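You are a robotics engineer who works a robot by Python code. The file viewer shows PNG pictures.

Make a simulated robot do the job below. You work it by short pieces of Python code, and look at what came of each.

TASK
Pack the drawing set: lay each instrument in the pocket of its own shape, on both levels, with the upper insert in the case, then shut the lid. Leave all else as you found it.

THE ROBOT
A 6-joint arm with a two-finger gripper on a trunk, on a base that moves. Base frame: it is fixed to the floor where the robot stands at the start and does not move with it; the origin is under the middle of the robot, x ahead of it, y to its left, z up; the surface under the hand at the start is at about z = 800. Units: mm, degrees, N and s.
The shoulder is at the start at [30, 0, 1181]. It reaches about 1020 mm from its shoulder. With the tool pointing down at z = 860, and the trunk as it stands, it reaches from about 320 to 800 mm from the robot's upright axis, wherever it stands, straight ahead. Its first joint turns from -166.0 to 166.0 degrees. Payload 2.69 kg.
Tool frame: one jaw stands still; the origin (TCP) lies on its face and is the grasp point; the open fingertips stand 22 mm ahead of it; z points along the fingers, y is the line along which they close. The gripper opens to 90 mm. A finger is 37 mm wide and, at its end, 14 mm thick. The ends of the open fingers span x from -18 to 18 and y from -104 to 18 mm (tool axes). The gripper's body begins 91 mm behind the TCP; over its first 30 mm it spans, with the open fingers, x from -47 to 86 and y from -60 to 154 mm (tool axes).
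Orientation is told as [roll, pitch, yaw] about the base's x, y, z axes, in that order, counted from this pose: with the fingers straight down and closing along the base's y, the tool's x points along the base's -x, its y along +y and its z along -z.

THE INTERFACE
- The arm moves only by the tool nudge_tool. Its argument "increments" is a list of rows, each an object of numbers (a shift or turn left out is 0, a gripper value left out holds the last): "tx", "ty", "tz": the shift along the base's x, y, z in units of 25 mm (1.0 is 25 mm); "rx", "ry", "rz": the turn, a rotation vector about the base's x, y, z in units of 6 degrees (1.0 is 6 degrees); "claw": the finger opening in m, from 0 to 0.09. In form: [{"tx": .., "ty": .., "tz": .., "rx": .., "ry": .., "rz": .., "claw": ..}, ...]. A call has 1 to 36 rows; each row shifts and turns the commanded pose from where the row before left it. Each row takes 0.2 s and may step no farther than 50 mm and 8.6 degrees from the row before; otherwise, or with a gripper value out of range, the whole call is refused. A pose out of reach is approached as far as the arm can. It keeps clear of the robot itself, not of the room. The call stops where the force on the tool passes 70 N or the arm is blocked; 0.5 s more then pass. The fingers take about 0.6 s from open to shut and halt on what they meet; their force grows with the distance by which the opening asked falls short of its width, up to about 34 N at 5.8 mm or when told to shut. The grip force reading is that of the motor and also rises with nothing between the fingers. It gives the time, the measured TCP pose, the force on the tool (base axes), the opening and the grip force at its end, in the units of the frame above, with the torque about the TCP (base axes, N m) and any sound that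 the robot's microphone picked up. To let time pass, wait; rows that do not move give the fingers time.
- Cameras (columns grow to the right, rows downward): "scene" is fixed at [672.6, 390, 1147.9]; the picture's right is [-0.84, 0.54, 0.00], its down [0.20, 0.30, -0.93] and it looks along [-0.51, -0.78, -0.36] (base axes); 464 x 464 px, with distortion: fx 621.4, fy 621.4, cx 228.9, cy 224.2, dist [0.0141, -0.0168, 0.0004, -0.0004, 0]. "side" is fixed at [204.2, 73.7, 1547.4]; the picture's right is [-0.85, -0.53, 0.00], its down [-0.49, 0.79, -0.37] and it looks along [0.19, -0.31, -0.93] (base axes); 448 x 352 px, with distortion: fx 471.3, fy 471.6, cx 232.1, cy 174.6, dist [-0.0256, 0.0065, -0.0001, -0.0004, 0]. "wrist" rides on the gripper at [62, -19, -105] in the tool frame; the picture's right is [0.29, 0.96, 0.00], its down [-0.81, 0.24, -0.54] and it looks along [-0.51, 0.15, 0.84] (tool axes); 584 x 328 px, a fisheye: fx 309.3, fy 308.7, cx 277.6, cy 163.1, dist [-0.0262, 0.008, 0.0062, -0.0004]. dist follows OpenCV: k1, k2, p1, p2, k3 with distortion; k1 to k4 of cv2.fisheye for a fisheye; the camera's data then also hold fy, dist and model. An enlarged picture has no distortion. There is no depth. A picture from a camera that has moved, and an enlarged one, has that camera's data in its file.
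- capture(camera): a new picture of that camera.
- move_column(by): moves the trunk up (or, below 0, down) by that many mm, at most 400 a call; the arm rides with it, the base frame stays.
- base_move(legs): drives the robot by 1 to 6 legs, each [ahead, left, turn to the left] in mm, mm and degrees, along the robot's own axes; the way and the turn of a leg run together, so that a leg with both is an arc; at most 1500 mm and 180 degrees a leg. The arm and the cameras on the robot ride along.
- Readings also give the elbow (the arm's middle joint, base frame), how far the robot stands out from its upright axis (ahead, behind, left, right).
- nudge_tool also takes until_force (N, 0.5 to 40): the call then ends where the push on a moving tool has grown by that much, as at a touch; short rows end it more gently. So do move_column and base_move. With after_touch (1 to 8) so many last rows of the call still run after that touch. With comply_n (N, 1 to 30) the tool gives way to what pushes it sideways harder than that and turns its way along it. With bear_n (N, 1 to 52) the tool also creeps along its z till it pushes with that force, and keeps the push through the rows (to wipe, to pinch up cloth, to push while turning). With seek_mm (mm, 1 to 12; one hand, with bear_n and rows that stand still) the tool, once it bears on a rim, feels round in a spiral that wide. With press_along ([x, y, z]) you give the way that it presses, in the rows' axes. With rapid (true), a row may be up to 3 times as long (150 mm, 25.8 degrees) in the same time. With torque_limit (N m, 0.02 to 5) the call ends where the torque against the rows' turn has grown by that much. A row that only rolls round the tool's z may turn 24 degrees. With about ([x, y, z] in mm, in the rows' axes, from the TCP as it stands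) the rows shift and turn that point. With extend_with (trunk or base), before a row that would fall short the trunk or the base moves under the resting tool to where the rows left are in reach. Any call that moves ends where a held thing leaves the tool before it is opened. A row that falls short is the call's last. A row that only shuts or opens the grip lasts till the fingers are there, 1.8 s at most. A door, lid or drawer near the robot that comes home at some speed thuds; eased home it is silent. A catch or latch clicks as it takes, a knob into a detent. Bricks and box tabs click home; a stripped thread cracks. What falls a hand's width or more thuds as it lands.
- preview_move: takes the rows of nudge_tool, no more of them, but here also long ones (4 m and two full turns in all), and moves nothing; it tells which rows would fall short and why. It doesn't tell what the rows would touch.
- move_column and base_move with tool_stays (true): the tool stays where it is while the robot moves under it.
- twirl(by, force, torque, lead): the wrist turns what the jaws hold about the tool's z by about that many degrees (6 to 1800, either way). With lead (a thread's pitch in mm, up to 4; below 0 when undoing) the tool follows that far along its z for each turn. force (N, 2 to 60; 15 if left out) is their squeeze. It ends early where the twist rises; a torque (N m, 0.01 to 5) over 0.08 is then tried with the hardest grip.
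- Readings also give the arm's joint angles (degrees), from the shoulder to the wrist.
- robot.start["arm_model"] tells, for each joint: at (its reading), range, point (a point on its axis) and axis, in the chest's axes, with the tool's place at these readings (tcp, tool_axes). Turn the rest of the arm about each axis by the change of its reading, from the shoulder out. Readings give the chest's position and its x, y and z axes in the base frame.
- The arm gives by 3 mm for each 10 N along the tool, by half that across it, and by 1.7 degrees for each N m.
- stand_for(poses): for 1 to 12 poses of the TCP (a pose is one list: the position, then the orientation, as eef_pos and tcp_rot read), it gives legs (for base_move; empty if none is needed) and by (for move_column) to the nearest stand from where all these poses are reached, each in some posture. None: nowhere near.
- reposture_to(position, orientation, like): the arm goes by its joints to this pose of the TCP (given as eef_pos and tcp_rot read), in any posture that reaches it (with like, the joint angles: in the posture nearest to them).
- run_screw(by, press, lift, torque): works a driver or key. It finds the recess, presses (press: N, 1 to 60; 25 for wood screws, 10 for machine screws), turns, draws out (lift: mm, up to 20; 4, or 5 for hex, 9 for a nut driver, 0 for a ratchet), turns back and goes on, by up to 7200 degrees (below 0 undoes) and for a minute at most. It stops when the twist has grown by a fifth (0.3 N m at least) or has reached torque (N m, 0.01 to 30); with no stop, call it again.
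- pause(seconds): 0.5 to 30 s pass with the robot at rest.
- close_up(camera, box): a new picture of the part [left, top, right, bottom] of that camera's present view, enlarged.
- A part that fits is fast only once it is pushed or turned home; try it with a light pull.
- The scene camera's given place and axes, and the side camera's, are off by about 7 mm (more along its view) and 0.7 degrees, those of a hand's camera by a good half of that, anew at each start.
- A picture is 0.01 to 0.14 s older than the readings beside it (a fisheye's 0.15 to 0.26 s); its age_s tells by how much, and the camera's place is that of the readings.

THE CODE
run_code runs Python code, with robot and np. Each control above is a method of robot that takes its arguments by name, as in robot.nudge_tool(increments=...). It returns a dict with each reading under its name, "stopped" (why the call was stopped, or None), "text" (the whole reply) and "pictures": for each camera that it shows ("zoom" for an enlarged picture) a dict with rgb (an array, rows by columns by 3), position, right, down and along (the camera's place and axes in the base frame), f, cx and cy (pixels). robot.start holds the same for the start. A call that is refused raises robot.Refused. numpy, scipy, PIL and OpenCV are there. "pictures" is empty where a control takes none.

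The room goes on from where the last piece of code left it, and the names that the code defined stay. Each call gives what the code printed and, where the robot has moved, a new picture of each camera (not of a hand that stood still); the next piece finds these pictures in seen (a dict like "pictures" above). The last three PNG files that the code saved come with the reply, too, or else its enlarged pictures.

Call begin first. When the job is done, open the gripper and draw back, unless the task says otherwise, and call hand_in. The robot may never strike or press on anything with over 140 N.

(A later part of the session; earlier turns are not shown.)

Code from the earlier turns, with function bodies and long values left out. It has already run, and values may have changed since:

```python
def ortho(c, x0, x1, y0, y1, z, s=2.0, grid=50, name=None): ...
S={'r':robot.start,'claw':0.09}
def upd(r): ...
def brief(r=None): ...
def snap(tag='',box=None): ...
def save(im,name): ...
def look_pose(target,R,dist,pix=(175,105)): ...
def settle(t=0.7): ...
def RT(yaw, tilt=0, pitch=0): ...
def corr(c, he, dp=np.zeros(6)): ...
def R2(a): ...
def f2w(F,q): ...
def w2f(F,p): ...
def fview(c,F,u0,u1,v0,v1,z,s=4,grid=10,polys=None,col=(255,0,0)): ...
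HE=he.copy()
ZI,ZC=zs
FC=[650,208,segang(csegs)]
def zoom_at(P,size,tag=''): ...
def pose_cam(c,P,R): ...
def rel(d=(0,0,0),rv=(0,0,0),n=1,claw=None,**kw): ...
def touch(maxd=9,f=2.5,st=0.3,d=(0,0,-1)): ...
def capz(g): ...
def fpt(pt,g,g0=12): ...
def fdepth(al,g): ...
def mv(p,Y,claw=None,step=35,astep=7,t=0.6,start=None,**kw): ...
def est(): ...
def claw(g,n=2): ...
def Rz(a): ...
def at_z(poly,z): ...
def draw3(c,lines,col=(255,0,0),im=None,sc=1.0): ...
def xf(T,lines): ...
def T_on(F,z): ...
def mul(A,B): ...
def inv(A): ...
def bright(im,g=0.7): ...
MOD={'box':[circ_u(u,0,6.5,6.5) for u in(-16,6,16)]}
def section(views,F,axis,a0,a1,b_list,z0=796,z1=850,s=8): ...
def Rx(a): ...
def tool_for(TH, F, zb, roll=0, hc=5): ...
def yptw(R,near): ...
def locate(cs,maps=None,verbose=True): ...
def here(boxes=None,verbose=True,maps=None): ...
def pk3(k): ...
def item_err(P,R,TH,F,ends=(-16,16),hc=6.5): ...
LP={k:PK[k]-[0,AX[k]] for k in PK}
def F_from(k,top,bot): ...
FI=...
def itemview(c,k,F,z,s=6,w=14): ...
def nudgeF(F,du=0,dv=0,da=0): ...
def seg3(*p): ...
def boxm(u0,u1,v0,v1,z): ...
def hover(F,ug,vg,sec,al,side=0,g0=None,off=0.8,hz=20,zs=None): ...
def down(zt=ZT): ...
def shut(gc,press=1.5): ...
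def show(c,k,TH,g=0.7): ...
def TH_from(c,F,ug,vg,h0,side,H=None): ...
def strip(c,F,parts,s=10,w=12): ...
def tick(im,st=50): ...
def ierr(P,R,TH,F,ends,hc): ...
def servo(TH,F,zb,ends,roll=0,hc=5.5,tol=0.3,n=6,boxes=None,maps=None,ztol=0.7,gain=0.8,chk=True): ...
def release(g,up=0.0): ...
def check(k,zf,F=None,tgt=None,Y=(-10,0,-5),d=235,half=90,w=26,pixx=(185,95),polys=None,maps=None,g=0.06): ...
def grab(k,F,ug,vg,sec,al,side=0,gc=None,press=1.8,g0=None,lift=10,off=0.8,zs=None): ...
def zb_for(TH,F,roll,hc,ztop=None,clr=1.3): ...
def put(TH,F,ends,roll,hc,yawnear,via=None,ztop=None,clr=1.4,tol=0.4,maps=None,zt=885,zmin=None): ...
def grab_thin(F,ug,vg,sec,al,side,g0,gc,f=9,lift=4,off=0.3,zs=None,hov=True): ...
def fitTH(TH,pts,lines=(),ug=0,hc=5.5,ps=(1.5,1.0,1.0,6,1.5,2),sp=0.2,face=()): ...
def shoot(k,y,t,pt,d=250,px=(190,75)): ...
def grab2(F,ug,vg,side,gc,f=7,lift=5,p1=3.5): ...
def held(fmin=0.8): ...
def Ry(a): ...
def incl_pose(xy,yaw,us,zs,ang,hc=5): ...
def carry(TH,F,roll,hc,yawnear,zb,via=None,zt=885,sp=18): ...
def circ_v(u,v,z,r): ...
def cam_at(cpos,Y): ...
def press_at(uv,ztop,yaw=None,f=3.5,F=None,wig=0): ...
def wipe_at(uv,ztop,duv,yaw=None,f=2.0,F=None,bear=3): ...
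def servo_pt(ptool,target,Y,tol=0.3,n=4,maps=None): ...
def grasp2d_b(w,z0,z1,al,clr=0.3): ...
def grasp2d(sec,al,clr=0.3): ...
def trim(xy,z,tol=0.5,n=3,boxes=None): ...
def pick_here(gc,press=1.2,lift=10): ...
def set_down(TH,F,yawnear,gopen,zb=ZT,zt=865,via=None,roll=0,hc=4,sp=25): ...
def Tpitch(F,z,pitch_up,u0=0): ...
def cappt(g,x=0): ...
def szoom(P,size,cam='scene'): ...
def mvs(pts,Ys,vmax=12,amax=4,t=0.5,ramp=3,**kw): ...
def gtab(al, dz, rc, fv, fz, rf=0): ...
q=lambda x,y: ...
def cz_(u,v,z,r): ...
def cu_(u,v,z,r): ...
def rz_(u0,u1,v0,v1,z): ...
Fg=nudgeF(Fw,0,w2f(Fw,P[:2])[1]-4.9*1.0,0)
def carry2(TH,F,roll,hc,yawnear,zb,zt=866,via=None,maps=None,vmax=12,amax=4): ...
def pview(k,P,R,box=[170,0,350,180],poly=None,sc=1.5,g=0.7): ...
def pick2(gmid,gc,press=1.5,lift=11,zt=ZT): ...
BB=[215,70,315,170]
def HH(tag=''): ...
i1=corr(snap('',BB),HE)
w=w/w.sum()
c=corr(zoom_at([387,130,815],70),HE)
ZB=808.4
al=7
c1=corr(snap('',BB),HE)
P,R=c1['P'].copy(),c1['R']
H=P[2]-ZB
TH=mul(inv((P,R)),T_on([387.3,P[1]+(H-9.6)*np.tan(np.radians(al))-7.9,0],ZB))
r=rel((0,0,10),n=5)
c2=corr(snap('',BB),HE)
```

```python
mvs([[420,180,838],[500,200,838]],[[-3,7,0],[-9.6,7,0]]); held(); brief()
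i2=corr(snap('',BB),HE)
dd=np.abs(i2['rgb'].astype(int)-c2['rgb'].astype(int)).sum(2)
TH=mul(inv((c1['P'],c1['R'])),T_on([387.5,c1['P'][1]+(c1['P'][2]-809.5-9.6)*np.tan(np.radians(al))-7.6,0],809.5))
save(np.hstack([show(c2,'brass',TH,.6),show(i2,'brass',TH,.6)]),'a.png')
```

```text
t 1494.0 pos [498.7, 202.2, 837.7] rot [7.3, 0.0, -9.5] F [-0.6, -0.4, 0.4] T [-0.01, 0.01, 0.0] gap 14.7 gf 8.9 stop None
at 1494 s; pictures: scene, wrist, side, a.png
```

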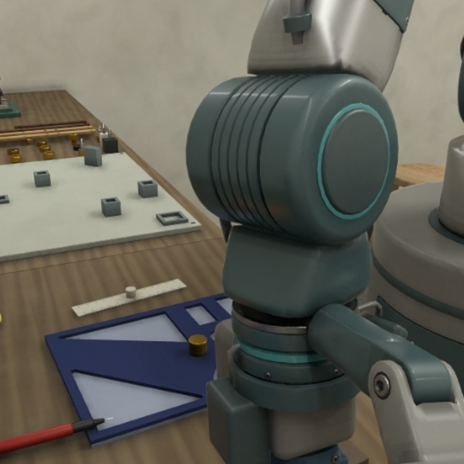

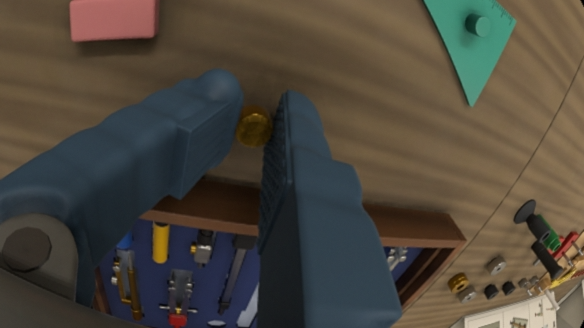

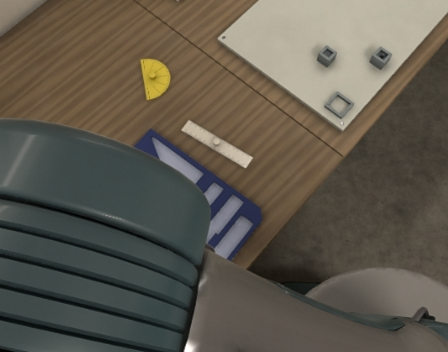

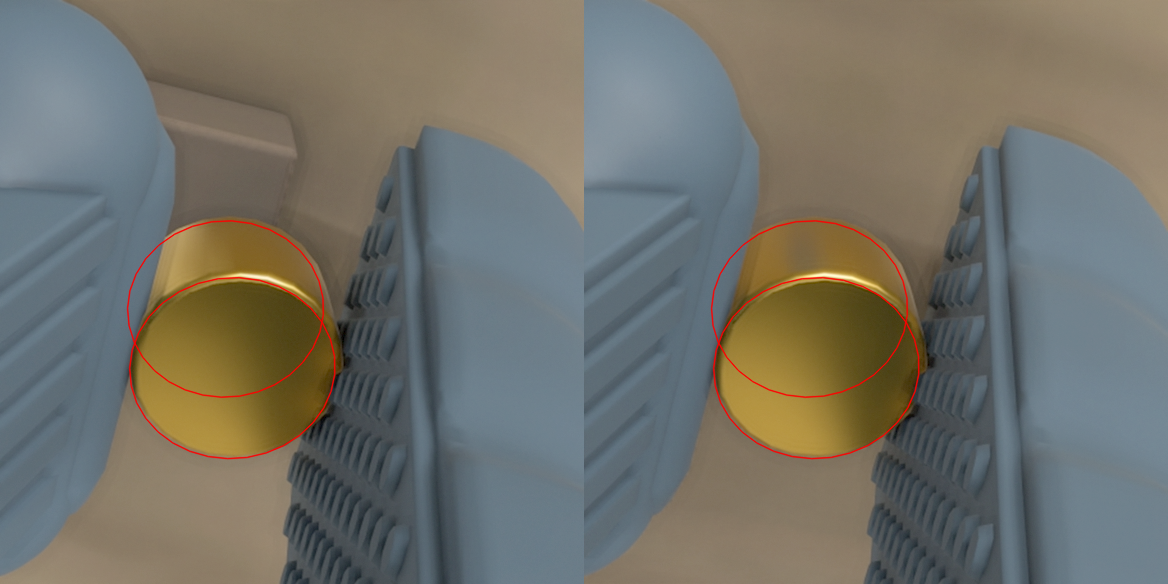

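```python
TH=mul(TH,(np.array([0,0.3,0]),np.eye(3)))
Fp=np.array([*f2w(FC,[63.7,-20.3]),FC[2]-5]); roll=7; PKb=np.c_[f2w(Fp,cz_(0,0,0,9)[:,:2]),np.full(33,ZC)]
zb=zb_for(TH,Fp,roll,5,clr=1.2); print(zb-ZC)
carry2(TH,Fp,roll,5,-10,zb+5)
P,R,cs=servo(TH,Fp,zb+5,(-5,5),roll,5,tol=0.45,n=3,ztol=1,gain=0.7)
save(pview('brass',P,R,[190,45,340,195],PKb,g=.6),'b.png')
```

```text
4.480464572928327
t 1501.7 pos [711.3, 183.8, 839.0] rot [13.9, -0.2, -14.7] F [-0.6, 0.0, 0.8] T [-0.01, 0.0, 0.0] gap 14.7 gf 9.2 stop None
  err [[0.28, 1.74, -0.7], [0.28, 1.68, -0.68]] rv [0.12 0.06 0.34] (178, 0.19)
  err [[-0.43, -0.51, 0.88], [-0.43, -0.58, 0.9]] rv [0.26 0.05 0.35] (177, 0.15)
  err [[0.13, 0.59, 0.79], [0.13, 0.53, 0.81]] rv [0.25 0.03 0.36] (183, 0.15)
  err [[-0.16, -0.3, -0.38], [-0.16, -0.36, -0.35]] rv [0.31 0.05 0.38] (184, 0.12)
at 1506 s; pictures: scene, wrist, side, b.png
```

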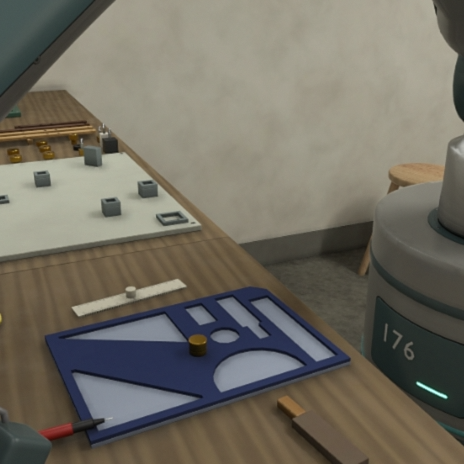

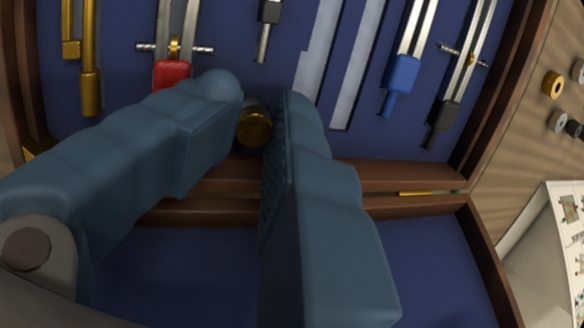

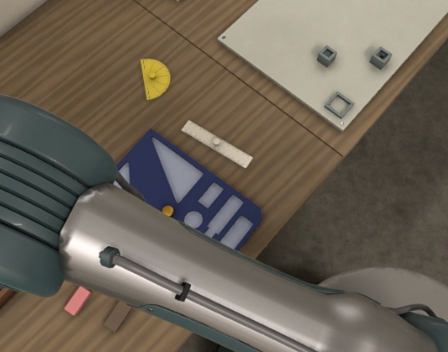

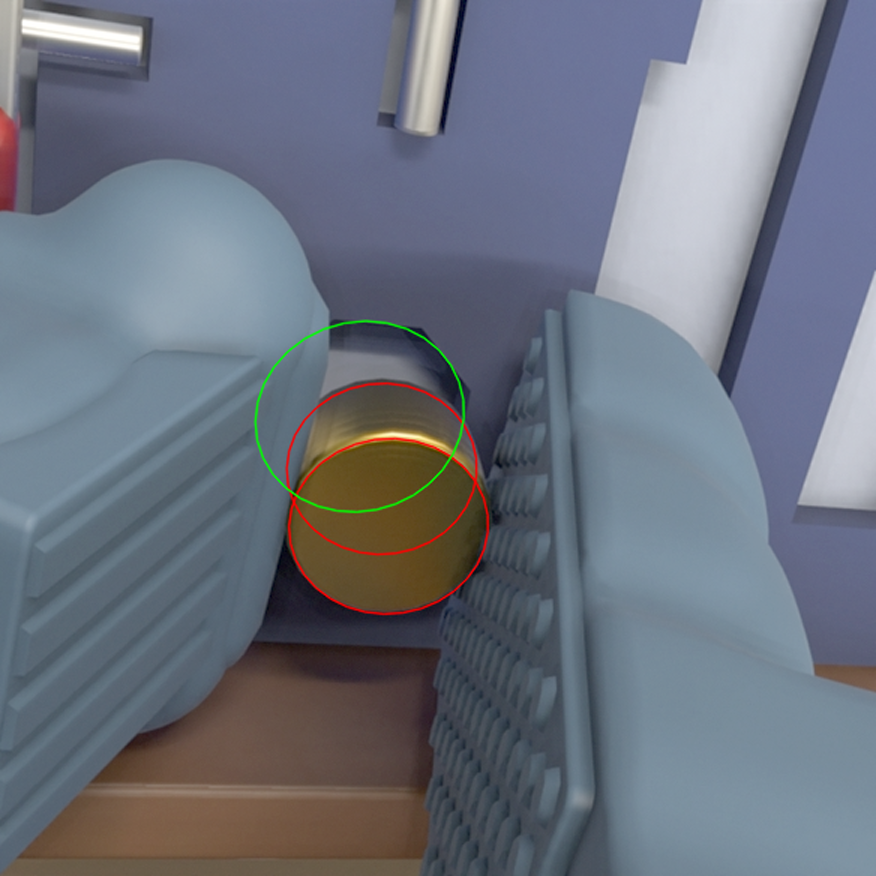

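```python
r=rel((0,0,-4.6),n=9,until_force=2.5); print(r['stopped']); settle(0.5); held()
P,R,cs=servo(TH,Fp,zb,(-5,5),roll,5,tol=0.4,n=4,ztol=0.9,gain=0.6); brief()
e=item_err(P,R,TH,Fp,(-5,5),5)
if np.abs(e[:,:2]).max()<0.6:
    S['gheld']=None; S['stop']=None
    release(18.0,0.0); rel((0,0,7),n=3); rel((0,0,45),n=3); settle(0.5)
    tgt=[*Fp[:2],ZC+5]; Y=[-10,0,0]; mv(look_pose(tgt,RT(*Y),190,(200,100)),Y,claw=0.06); P,R,cs=here(); c=pose_cam(zoom_at(tgt,70),P,R); c['rgb']=bright(c['rgb'],.7)
    save(draw3(c,xf(T_on(Fp,ZC-4),MOD['brass'])),'a.png')
```

```text
None
  err [[0.35, -1.17, 0.87], [0.34, -1.24, 0.89]] rv [0.29 0.04 0.38] (186, 0.12)
  err [[0.27, 0.34, 0.19], [0.27, 0.27, 0.22]] rv [0.3  0.11 0.4 ] (187, 0.12)
t 1509.5 pos [713.0, 182.7, 834.4] rot [13.8, -0.2, -14.8] F [0.2, 0.7, 0.2] T [-0.05, 0.03, 0.01] gap 14.7 gf 8.8 stop None
t 1510.3 pos [712.1, 182.1, 834.4] rot [14.3, -0.3, -14.9] F [0.9, 0.2, 0.6] T [-0.06, 0.0, -0.02] gap 17.4 gf 0.1 stop None
loc [703.59 223.43 884.71] [-10.03  -0.37  -0.19] d [-1.65 -0.71 -0.2  -0.02  0.07 -0.31] sd [0.14 0.11 0.12] n 119 res 0.25
at 1515 s; pictures: scene, wrist, side, a.png
```

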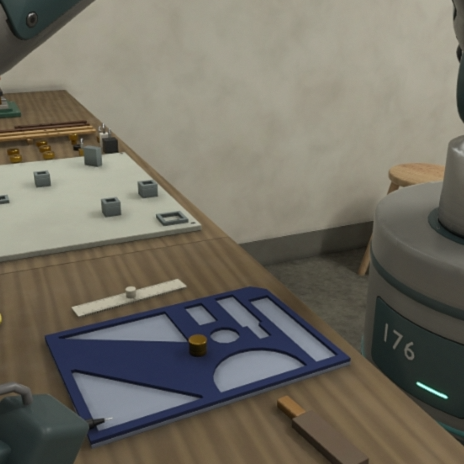

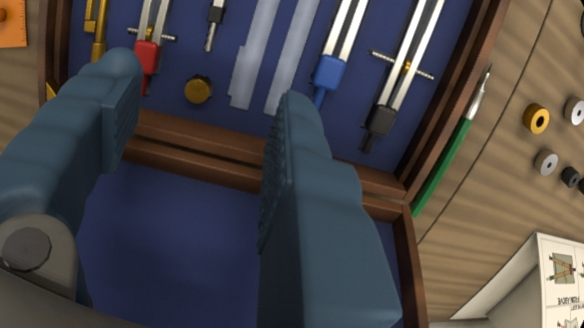

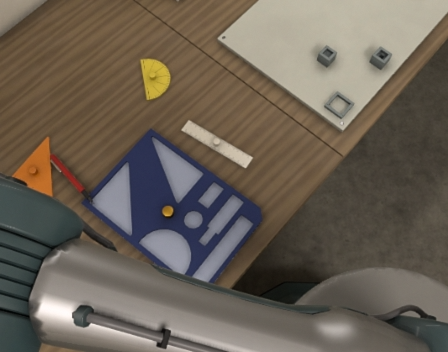

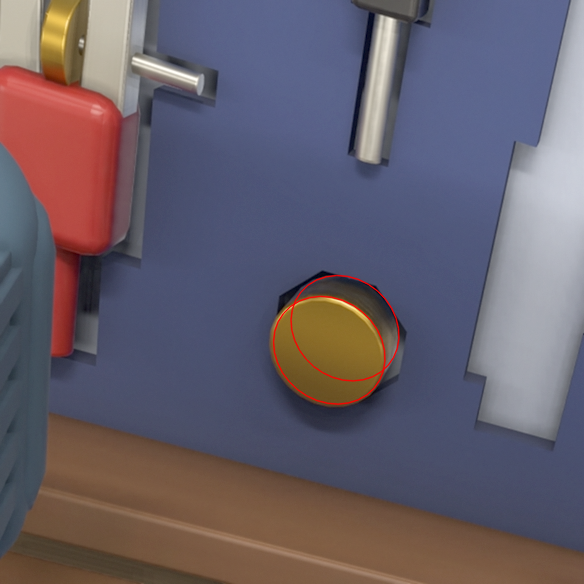

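```python
Y=[20,0,-20]; mv([650,300,930],Y,claw=0.07,t=0); tgt=[600,370,805]; mv(look_pose(tgt,RT(*Y),330,(200,120)),Y,claw=0.085)
P,R,cs=here(); c=pose_cam(snap('',[60,0,388,328]),P,R); c['rgb']=bright(c['rgb'],.8)
save(ortho(c,380,830,220,520,803,s=2.2,grid=50),'a.png')
Y=[-5,0,-20]; tgt=[715,372,805]; mv(look_pose(tgt,RT(*Y),215,(195,110)),Y,claw=0.085)
P,R,cs=here(); c=pose_cam(zoom_at(tgt,190),P,R); c['rgb']=bright(c['rgb'],.8); cG=c
Fg=FI['green'].copy(); print(w2f(Fg,c['position'][:2]),np.round(LP['green'],1).tolist(),np.round(LP['red'],1).tolist())
c2=pose_cam(zoom_at([*f2w(Fg,[-55,0]),805],60),P,R); c2['rgb']=bright(c2['rgb'],.8)
i1=fview(c,Fg,-85,85,-20,20,804.8,6,10,[LP['green']],(0,255,255)); i2=fview(c2,Fg,-85,-34,-12,12,804.8,20,5)
save(np.hstack([i1,i2]),'b.png')
```

```text
loc [ 561.4   418.26 1009.11] [ 19.71  -0.09 -19.86] d [ 0.3   0.65  0.14  0.01 -0.08 -0.2 ] sd [0.28 0.22 0.4 ] n 151 res 0.18
Traceback (most recent call last):
  File "code163", line 4, in <module>
    Y=[-5,0,-20]; tgt=[715,372,805]; mv(look_pose(tgt,RT(*Y),215,(195,110)),Y,claw=0.085)
                                     ~~^^^^^^^^^^^^^^^^^^^^^^^^^^^^^^^^^^^^^^^^^^^^^^^^^^
  File "code29", line 44, in mv
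    rows,Q=plan(p,Y,step,astep,start)
           ~~~~^^^^^^^^^^^^^^^^^^^^^^
  File "code29", line 41, in plan
    if e>3: raise RuntimeError(f'NOT MOVED: model says out of reach at {i}/{n}, q={np.round(q)}')
            ^^^^^^^^^^^^^^^^^^^^^^^^^^^^^^^^^^^^^^^^^^^^^^^^^^^^^^^^^^^^^^^^^^^^^^^^^^^^^^^^^^^^^
RuntimeError: NOT MOVED: model says out of reach at 2/6, q=[-33.  74.  12.   8. 111.  23.]
at 1520 s; pictures: scene, wrist, side, a.png
```

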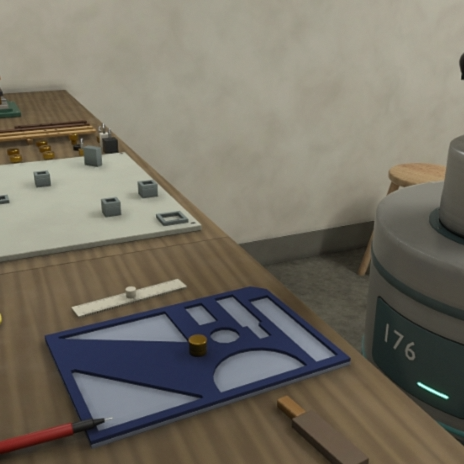

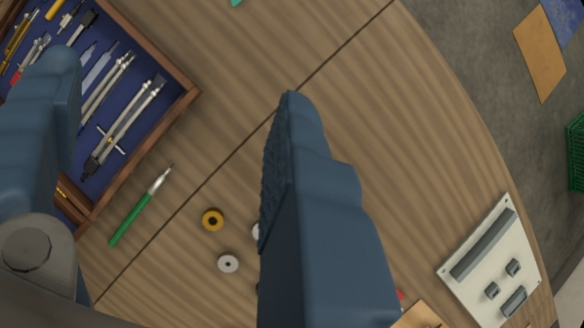

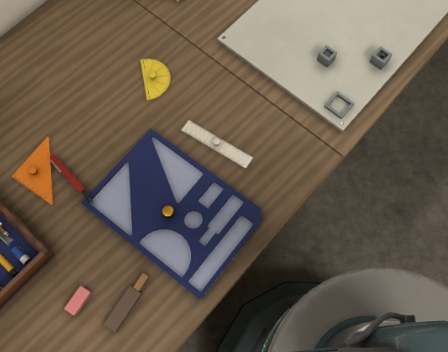

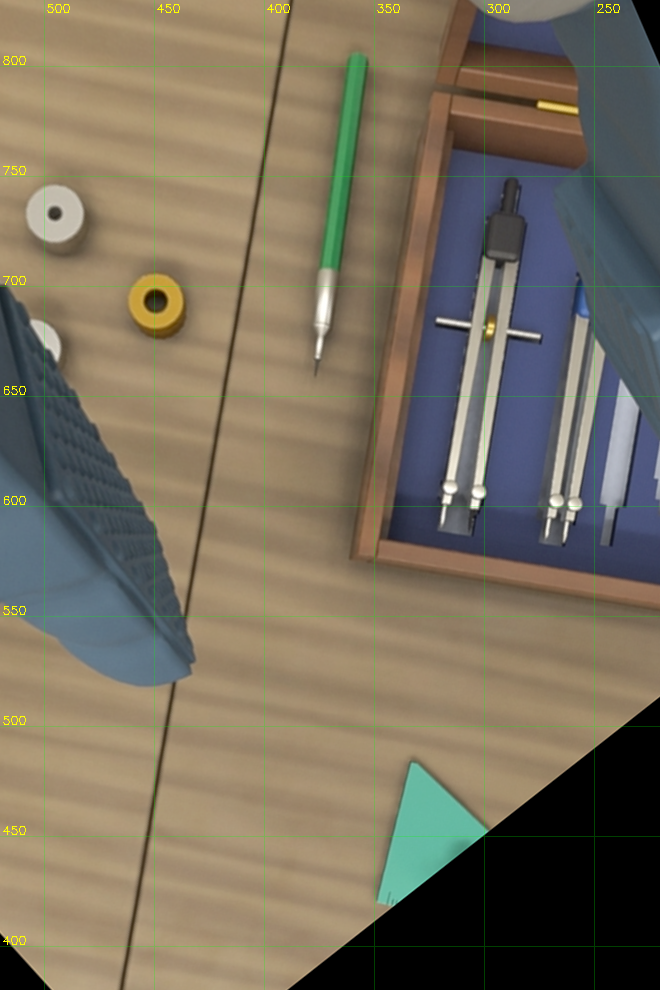

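```python
Fg=FI['green'].copy(); vs=[]
for Y,tg_,d,px in [([-7,0,0],[690,373,805],190,(205,110)),([60,0,5],[690,373,805],170,(195,100))]:
    p=look_pose(tg_,RT(*Y),d,px); print(p); mv([p[0],p[1],max(p[2],900)],Y,claw=0.07,t=0); mv(p,Y)
    P,R,cs=here(); c=pose_cam(zoom_at([725,369,805],175),P,R); c['rgb']=bright(c['rgb'],.8)
    c2=pose_cam(zoom_at([*f2w(Fg,[-48,0]),805],66),P,R); c2['rgb']=bright(c2['rgb'],.8); vs.append((c,c2)); print(w2f(Fg,c['position'][:2]),c['position'][2])
print(np.round(LP['green'],1).tolist(),np.round(LP['red'],1).tolist())
save(np.hstack([fview(vs[0][0],Fg,-85,85,-20,20,804.8,6,10,[LP['green']],(0,255,255))]+[fview(v[1],Fg,-77,-17,-12,12,804.8,17,5) for v in vs]),'b.png')
```

```text
[677.27598905 415.46288455 871.43182445]
loc [677.71 416.35 874.19] [-7.29 -0.06  0.11] d [-0.22  0.73 -0.56  0.02 -0.16 -0.21] sd [0.32 0.31 0.37] n 113 res 0.13
[-118.18569794   25.79701586] 982.0503115488468
[646.20941531 387.10999937 853.5791639 ]
loc [645.66 387.04 854.02] [59.97  0.18  5.15] d [0. 0. 0. 0. 0. 0.] sd [0.5 0.5 0.5] n 1 res 0.0
[-99.96776614 -59.86120027] 956.347874232839
[[70.9, 6.0], [-57.1, 6.0], [-57.1, 2.8], [-75.1, 2.8], [-75.1, -2.8], [-57.1, -2.8], [-57.1, -6.0], [70.9, -6.0]] [[71.9, 6.0], [-42.0, 6.0], [-42.0, 4.0], [-51.0, 4.0], [-51.0, 1.8], [-58.0, 1.8], [-58.0, -1.8], [-51.0, -1.8], [-51.0, -4.0], [-42.0, -4.0], [-42.0, -6.0], [30.9, -6.0], [30.9, -9.0], [64.9, -9.0], [64.9, -6.0], [71.9, -6.0]]
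at 1528 s; pictures: scene, wrist, side, b.png
```

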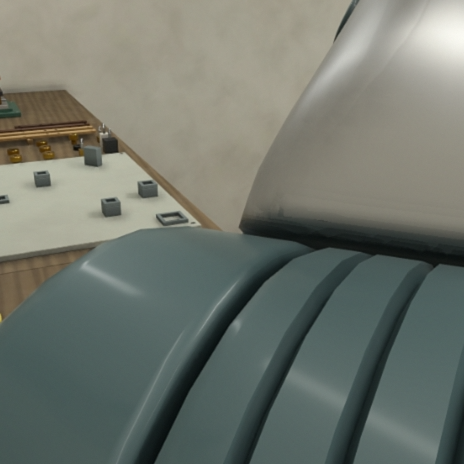

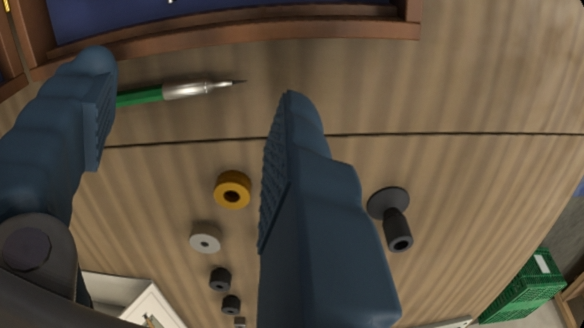

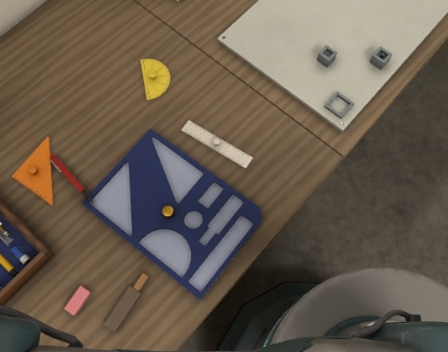

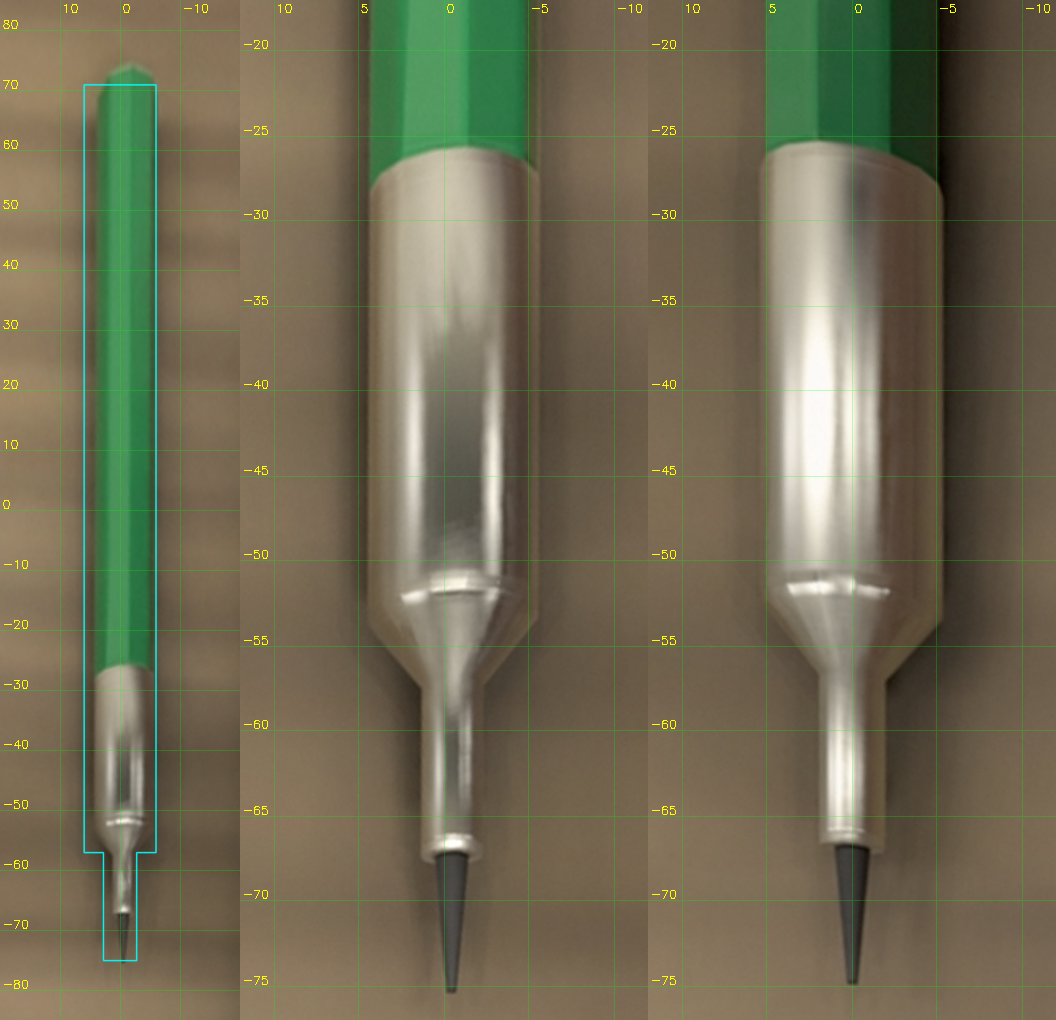

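```python
Fg=nudgeF(FI['green'],-0.8,-0.5,0); Yq=[-7.5,0,0]; Rq=RT(*Yq); ptl=np.array([0,4,22.])
tg=np.array([*f2w(Fg,[-36,0]),810.3]); p=tg-Rq@ptl
mv([p[0],p[1],885],Yq,claw=0.003); mv(p+[0,0,14],Yq,step=12); P,R,cs=here(); mv(p+[0,0,3],Yq,start=(P,R),step=5,until_force=3)
r=touch(7,f=1.5); settle(0.5); HH('touch')
e=np.r_[R2(-7.5)@[-1,0],0]
r=rel(e*40,n=12,bear_n=2.5); settle(0.5); HH('drag')
c=corr(snap('',[170,0,380,210]),HE); c['rgb']=bright(c['rgb'],.7)
save(fview(c,Fg,-130,-30,-30,30,805.3,8,10),'a.png')
```

```text
loc [693.15 369.45 845.72] [-7.7  -0.28  0.25] d [-0.44  1.09  0.81 -0.12 -0.11 -0.23] sd [0.22 0.11 0.27] n 205 res 0.08
touch H 31.8 xy [695.6 368.9] gap 3.7 gf 0.1 F [0.6, 1.0, -0.4] stop 
drag H 31.9 xy [656.  374.5] gap 3.0 gf 0.0 F [2.5, 3.6, 2.8] stop
at 1541 s; pictures: scene, wrist, side, a.png
```

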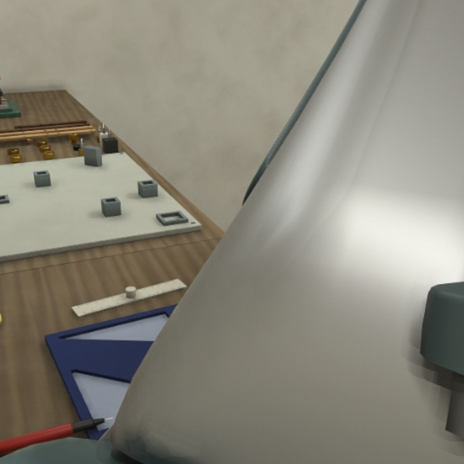

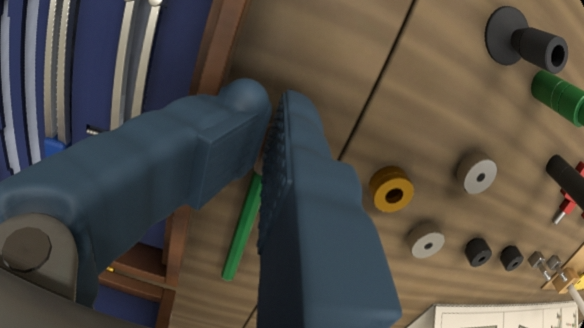

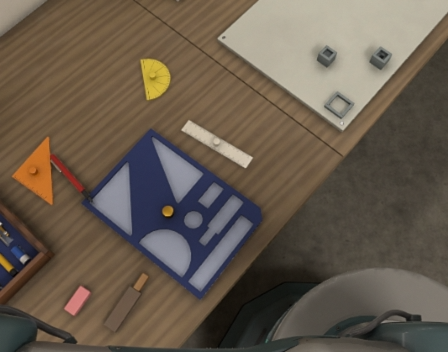

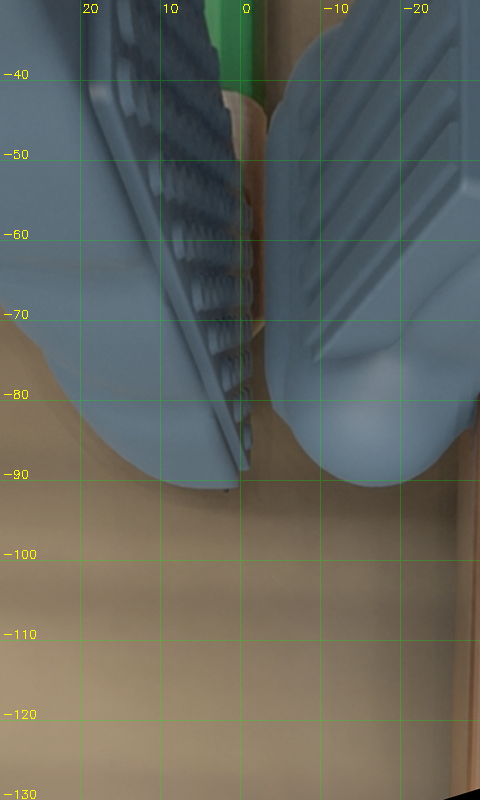

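```python
upd(robot.pause(seconds=1)); print(S['r']['text'].split('mean force')[1][:30])
for i in range(3):
    rel((0,0.3,1.0),n=1); upd(robot.pause(seconds=1)); print(S['r']['eef_pos'],S['r']['text'].split('mean force')[1][:26])
rel((0,6,30),n=4); settle(0.5)
P,R,cs=here(); 
Y=[-7,0,0]; mv(look_pose([660,375,805],RT(*Y),190,(205,110)),Y,claw=0.07); P,R,cs=here()
c=pose_cam(zoom_at([700,372,805],190),P,R); c['rgb']=bright(c['rgb'],.8)
save(fview(c,Fg,-120,70,-45,30,805.3,5,10),'a.png'); print(w2f(Fg,c['position'][:2]))
```

```text
: [2.78, 2.81, 2.76]
torque: [
[655.1, 372.1, 833.3] : [2.59, 3.1, 1.16]
torque
[655.1, 372.2, 833.5] : [0.89, 3.08, -0.2]
torqu
[654.6, 371.8, 833.4] : [0.64, 2.81, -0.27]
torq
loc [654.96 380.11 864.18] [-7.71  0.33 -0.07] d [-0.7   0.71 -0.19 -0.03 -0.14 -0.35] sd [0.32 0.14 0.3 ] n 249 res 0.06
loc [647.31 417.66 871.11] [-7.22 -0.11 -0.26] d [-0.03  0.61 -0.06 -0.04 -0.19 -0.27] sd [0.18 0.17 0.34] n 140 res 0.08
[-146.99057835   23.66441879]
at 1550 s; pictures: scene, wrist, side, a.png
```

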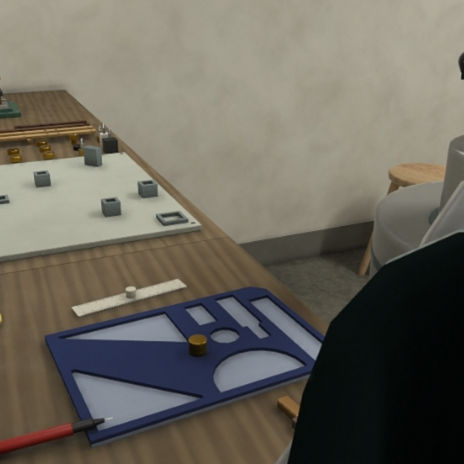

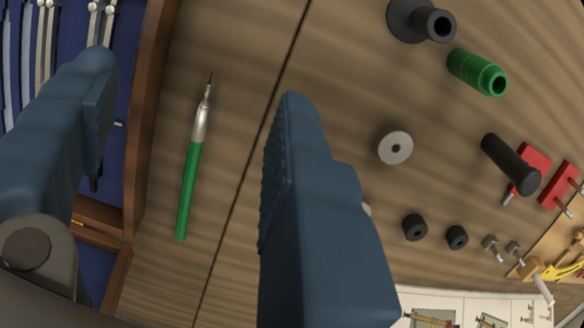

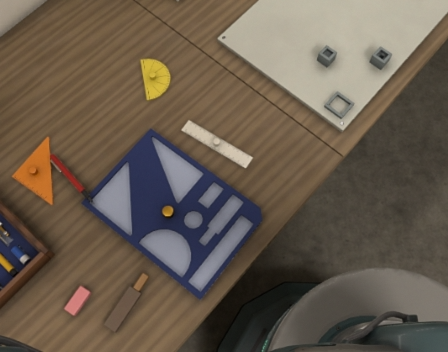

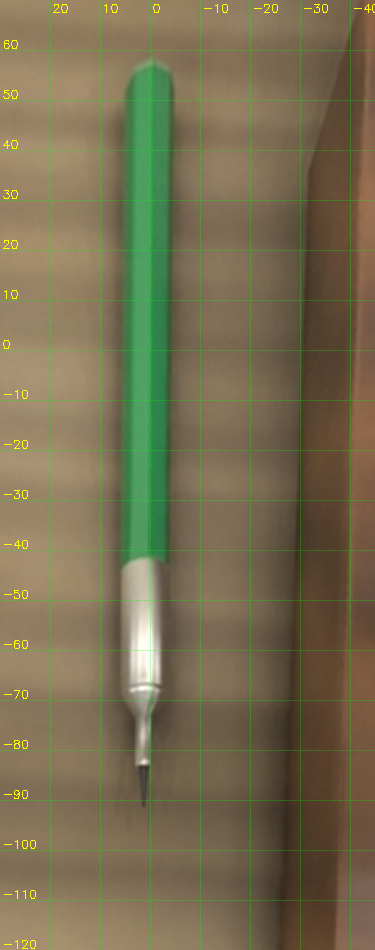

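```python
Fg=nudgeF(Fg,-16,1.0,-0.3); Yq=[82.2,0,0]; Rq=RT(*Yq); ptl=np.array([0,4,22.])
tg=np.array([*f2w(Fg,[-30,0]),810.3]); p=tg-Rq@ptl+np.r_[R2(Fg[2])@[0,2.5],0]
mv([p[0],p[1],885],Yq,claw=0.003); mv(p+[0,0,14],Yq,step=12); mv(p+[0,0,3],Yq,start=est(),step=5,until_force=3)
r=touch(7,f=1.5); settle(0.5); HH('touch')
e=np.r_[R2(-7.5)@[-1,0],0]
r=rel(e*40,n=12,bear_n=2.5); settle(0.5); HH('drag')
c=corr(snap(),HE); c['rgb']=bright(c['rgb'],.7)
save(fview(c,Fg,-150,70,-30,30,805.3,4,10),'a.png')
```

```text
touch H 32.7 xy [691.7 376.1] gap 3.5 gf 0.0 F [-0.4, 0.5, -0.3] stop 
drag H 32.3 xy [652.3 380.6] gap 3.5 gf 0.0 F [-0.3, -0.3, 2.1] stop
at 1564 s; pictures: scene, wrist, side, a.png
```

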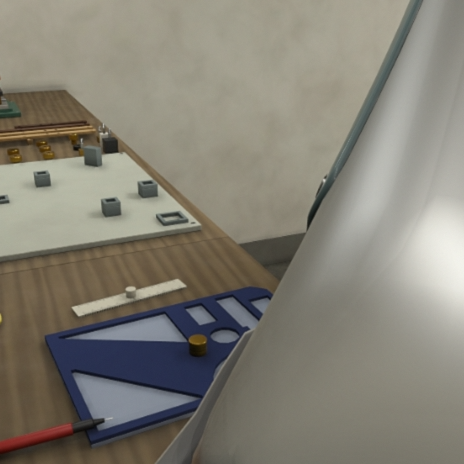

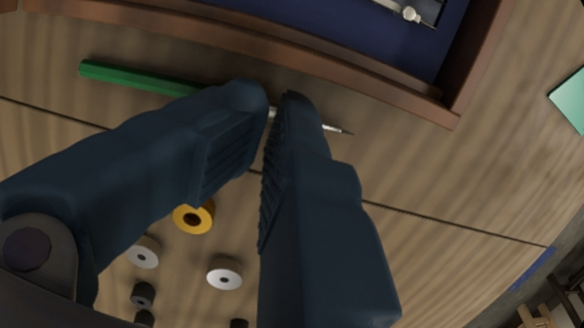

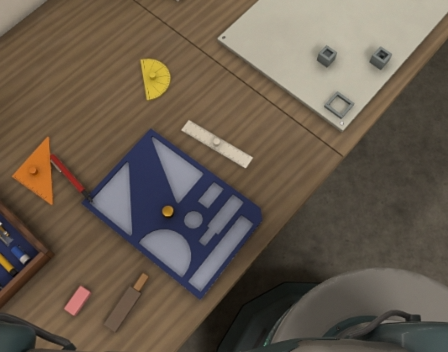

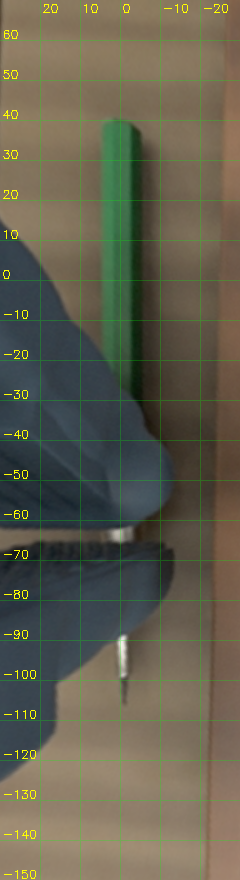

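```python
r=rel(e*100,n=22,bear_n=3); settle(0.5); HH('drag')
c=corr(snap(),HE); c['rgb']=bright(c['rgb'],.7); i1=fview(c,Fg,-250,-30,-30,30,805.3,4,10)
r=rel(e*112,n=24,bear_n=3); settle(0.5); HH('drag')
c=corr(snap(),HE); c['rgb']=bright(c['rgb'],.7); i2=fview(c,Fg,-360,-140,-30,30,805.3,4,10)
save(np.hstack([i1,i2]),'a.png')
```

```text
drag H 31.9 xy [552.4 394.2] gap 3.5 gf 0.0 F [0.6, 0.0, 2.2] stop 
drag H 22.0 xy [442.8 408.2] gap 3.5 gf 0.0 F [2.0, -0.6, 4.5] stop
at 1575 s; pictures: scene, wrist, side, a.png
```

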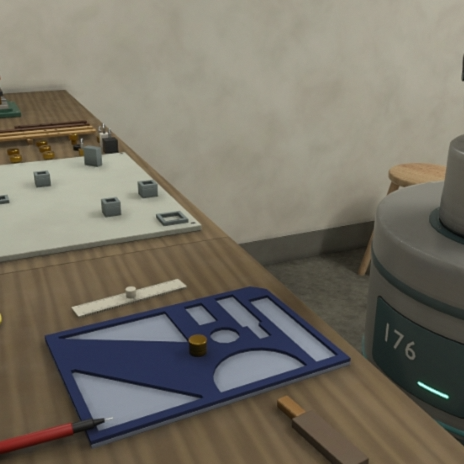

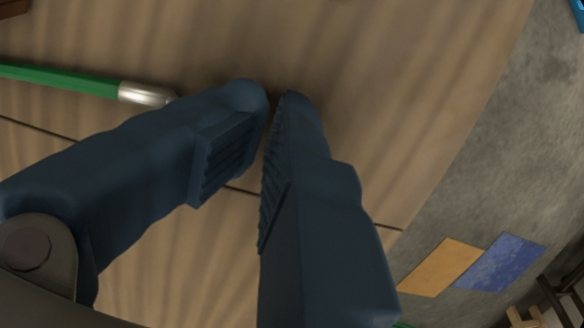

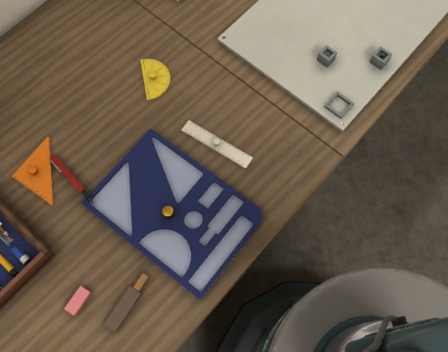

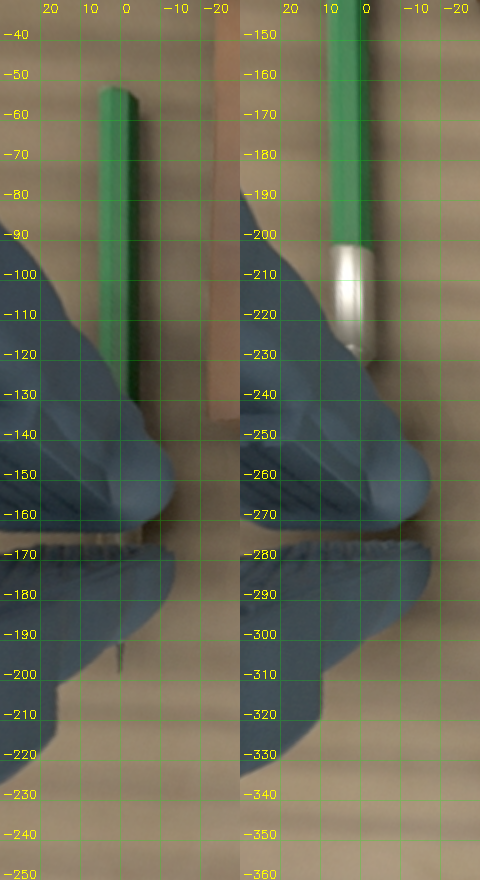

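```python
rel((0,0,25),n=3)
Fg=nudgeF(Fg,-175,2.2,0)
tg=np.array([*f2w(Fg,[5,0]),810.0]); p=tg-Rq@ptl
mv(p+[0,0,14],Yq,step=15); mv(p+[0,0,3],Yq,start=est(),step=5,until_force=3)
r=touch(7,f=2.0); rel((0,0,0),n=3,bear_n=3); HH('touch')
r=rel(e*80,n=20,bear_n=3); settle(0.5); HH('drag')
rel((0,0,6),n=2); rel((0,0,40),n=2)
Y=[-7,0,-20]; tg_=[465,402,805]; mv(look_pose(tg_,RT(*Y),215,(195,110)),Y,claw=0.07)
c=corr(zoom_at(tg_,190),HE); c['rgb']=bright(c['rgb'],.8); print(w2f(Fg,c['position'][:2]))
save(fview(c,Fg,-165,20,-30,30,805.3,5,10),'a.png')
```

```text
touch H 31.4 xy [552.8 394.5] gap 3.5 gf 0.1 F [-0.9, -0.1, 3.7] stop 
drag H 32.1 xy [471.9 404.5] gap 3.5 gf 0.1 F [0.1, 0.5, 0.7] stop 
[-92.30117658  30.39408359]
at 1596 s; pictures: scene, wrist, side, a.png
```

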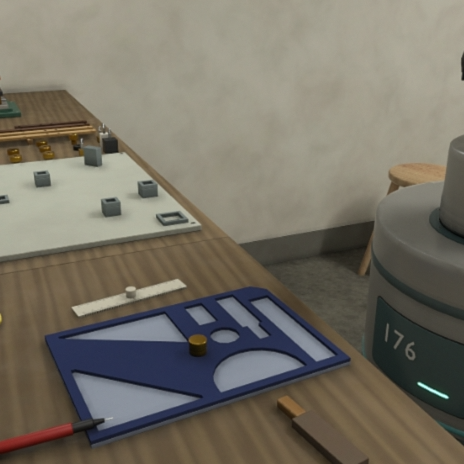

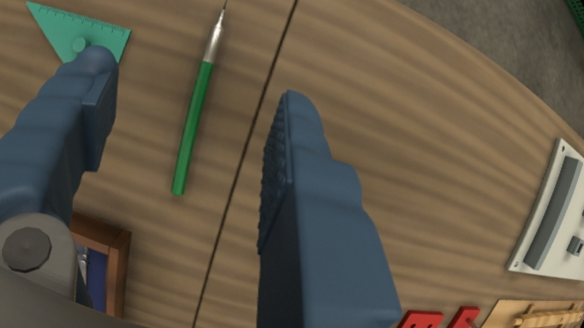

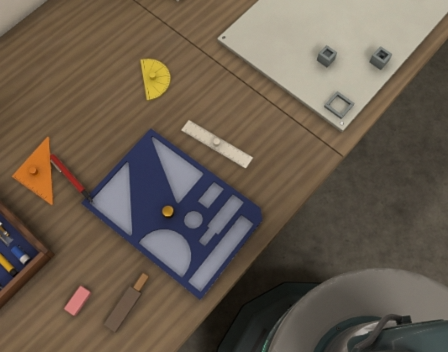

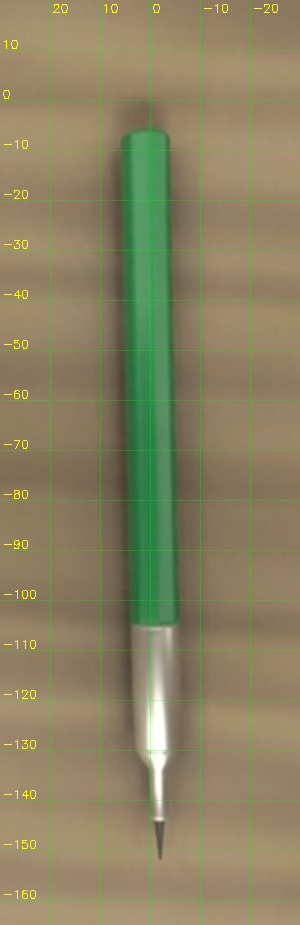

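```python
Fg=nudgeF(Fg,-77.9,-0.5,1.2); print(Fg)
for k in ('bar','dividers','red'):
    print(k,[(np.round(np.array(m).min(0),1).tolist(),np.round(np.array(m).max(0),1).tolist()) for m in MOD[k]])
print(np.round(LP['bar'],1).tolist()); print(np.round(LP['dividers'],1).tolist())
def fingers(g):
    fx=np.array([(0,-10),(0,22),(10,22),(13,21.5),(14.7,20.8),(16,18.6),(17.5,12),(18,0)],float)
    y,z=capz(g); a=np.linspace(-0.6,np.pi/2+0.3,14); cap=np.stack([y+7.2*np.cos(a),z+7.2*np.sin(a)],1)
    mvp=np.vstack([cap,[fpt((-33.4,7.9),g)],[fpt((-36,0),g)]])
    def dense(P): return np.vstack([np.linspace(p,q,12) for p,q in zip(P[:-1],P[1:])])
    return np.vstack([dense(fx),dense(mvp)])
def minh(ax,side,al,w,obst,r=5,go=3.5,clr=1.0):
    g=r+(r+7)*np.cos(np.radians(w))-7; zc=capz(g)[1]; A=np.array([-r,zc+(r+7)*np.sin(np.radians(w))]); need=-9
    c,s=np.cos(np.radians(al)),np.sin(np.radians(al))
    for gg in (g,g+go):
        Q=fingers(gg)-A; h=Q[:,0]*c+Q[:,1]*s; up=-(Q[:,1]*c-Q[:,0]*s); v=ax+side*h
        top=np.zeros_like(v)
        for o in obst:
            if o[0]=='b': top=np.where((v>o[1]-.5)&(v<o[2]+.5),np.maximum(top,o[3]),top)
            else: d=np.abs(v-o[1]); top=np.where(d<5.5,np.maximum(top,1+np.sqrt(np.maximum(0,5.5**2-d**2))-.5),top)
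        need=max(need,(top-up).max()+clr)
    return need-r
OB=[('b',44.6,60.8,7),('b',-24.5,-16,5),('b',-66,-49,7)]
for nm,ax,ob in [('green alone',28.65,OB),('green after red',28.65,OB+[('c',6.7)]),('red alone',6.7,OB),('red after green',6.7,OB+[('c',28.65)])]:
    for side in (1,-1):
        print(nm,'A' if side==1 else 'B',[(al,round(float(minh(ax,side,al,18,ob)),1)) for al in (0,5,10,15,20,24,28,32)])
```

```text
[465.5894278  406.41664785  -6.5877604 ]
bar [([-80.0, -7.0, 10.6], [-60.7, 7.0, 10.6]), ([9.9, -4.0, 10.8], [19.9, 4.0, 10.8]), ([-60.0, -2.9, 8.5], [10.0, -2.9, 8.5]), ([-60.0, 2.9, 8.5], [10.0, 2.9, 8.5]), ([20.0, 0.0, 5.5], [37.8, 0.0, 5.5])]
dividers [([21.5, -8.0, 12.0], [41.4, 8.0, 12.0]), ([-58.0, -7.3, 9.2], [20.0, -6.0, 9.2]), ([-58.0, 6.0, 9.2], [20.0, 7.3, 9.2]), ([-63.7, 1.0, 11.7], [-57.7, 7.0, 11.7]), ([-63.7, -7.0, 11.7], [-57.7, -1.0, 11.7]), ([-77.5, 4.0, 6.2], [-67.0, 4.0, 6.2]), ([-77.5, -4.0, 6.2], [-67.0, -4.0, 6.2]), ([41.4, 0.0, 6.2], [57.4, 0.0, 6.2])]
red [([-24.4, -5.0, 0.0], [-24.4, 5.0, 10.0]), ([-41.1, -4.2, 0.8], [-41.1, 4.2, 9.2]), ([-50.0, -1.8, 3.2], [-50.0, 1.8, 6.8]), ([66.0, -5.0, 0.0], [66.0, 5.0, 10.0]), ([-57.0, 0.0, 5.0], [-50.0, 0.0, 5.0]), ([32.0, -8.0, 6.5], [64.0, -5.3, 6.5])]
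[[38.9, 2.7], [20.9, 2.7], [20.9, 5.0], [8.9, 5.0], [8.9, 4.0], [-59.0, 4.0], [-59.0, 8.0], [-81.0, 8.0], [-81.0, -8.0], [-59.0, -8.0], [-59.0, -4.0], [8.9, -4.0], [8.9, -5.0], [20.9, -5.0], [20.9, -2.7], [38.9, -2.7]]
[[58.4, 4.0], [42.4, 4.0], [42.4, 9.0], [-68.5, 9.0], [-68.5, 5.9], [-78.5, 5.9], [-78.5, -5.9], [-68.5, -5.9], [-68.5, -9.0], [42.4, -9.0], [42.4, -4.0], [58.4, -4.0]]
green alone A [(0, 16.7), (5, 15.5), (10, 14.2), (15, 12.9), (20, 11.8), (24, 11.0), (28, 10.3), (32, 11.4)]
green alone B [(0, 9.8), (5, 9.3), (10, 10.3), (15, 11.5), (20, 13.0), (24, 14.8), (28, 16.7), (32, 18.4)]
green after red A [(0, 16.7), (5, 15.5), (10, 14.2), (15, 12.9), (20, 11.9), (24, 13.5), (28, 15.2), (32, 16.9)]
green after red B [(0, 14.1), (5, 12.9), (10, 11.7), (15, 11.5), (20, 13.0), (24, 14.8), (28, 16.7), (32, 18.4)]
red alone A [(0, 9.8), (5, 9.3), (10, 8.7), (15, 9.0), (20, 10.9), (24, 12.8), (28, 14.7), (32, 16.4)]
red alone B [(0, 9.8), (5, 9.3), (10, 8.7), (15, 8.1), (20, 7.3), (24, 7.8), (28, 9.7), (32, 11.4)]
red after green A [(0, 14.1), (5, 12.9), (10, 11.7), (15, 10.2), (20, 10.9), (24, 12.8), (28, 14.7), (32, 16.4)]
red after green B [(0, 9.8), (5, 9.3), (10, 8.7), (15, 10.1), (20, 11.9), (24, 13.5), (28, 15.2), (32, 16.9)]
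at 1596 s; pictures: none, as the robot has not moved
```

```python
Fe=np.array([454.5,127.7,90.]); MOD['eraser']=[rz_(-20.7,20.7,-9.8,9.8,10)]
mv([455,300,930],[40,10,0],claw=0.026,t=0)
hover(Fe,0,0,('b',20,0,9.7),14,0,g0=25,off=1.5,zs=900,hz=20)
P,R,cs=here(); c=pose_cam(zoom_at([*Fe[:2],806],80),P,R); c['rgb']=bright(c['rgb'],.8)
i0=fview(c,Fe,-30,30,-25,25,810.3,10,5,[rz_(-20.7,20.7,-9.8,9.8,10)[:,:2]],(0,255,255)); save(i0,'a.png')
```

```text
{'g': 19.6, 'H': 21.6, 'h0': -7.0, 'beta': 0.0, 'cz': 7.8, 'cf': 0.3, 'cm': 0.4} g0 25
loc [446.08 126.41 840.86] [89.81 13.8  -0.2 ] d [0. 0. 0. 0. 0. 0.] sd [0.5 0.5 0.5] n 10 res 0.0
at 1603 s; pictures: scene, wrist, side, a.png
```

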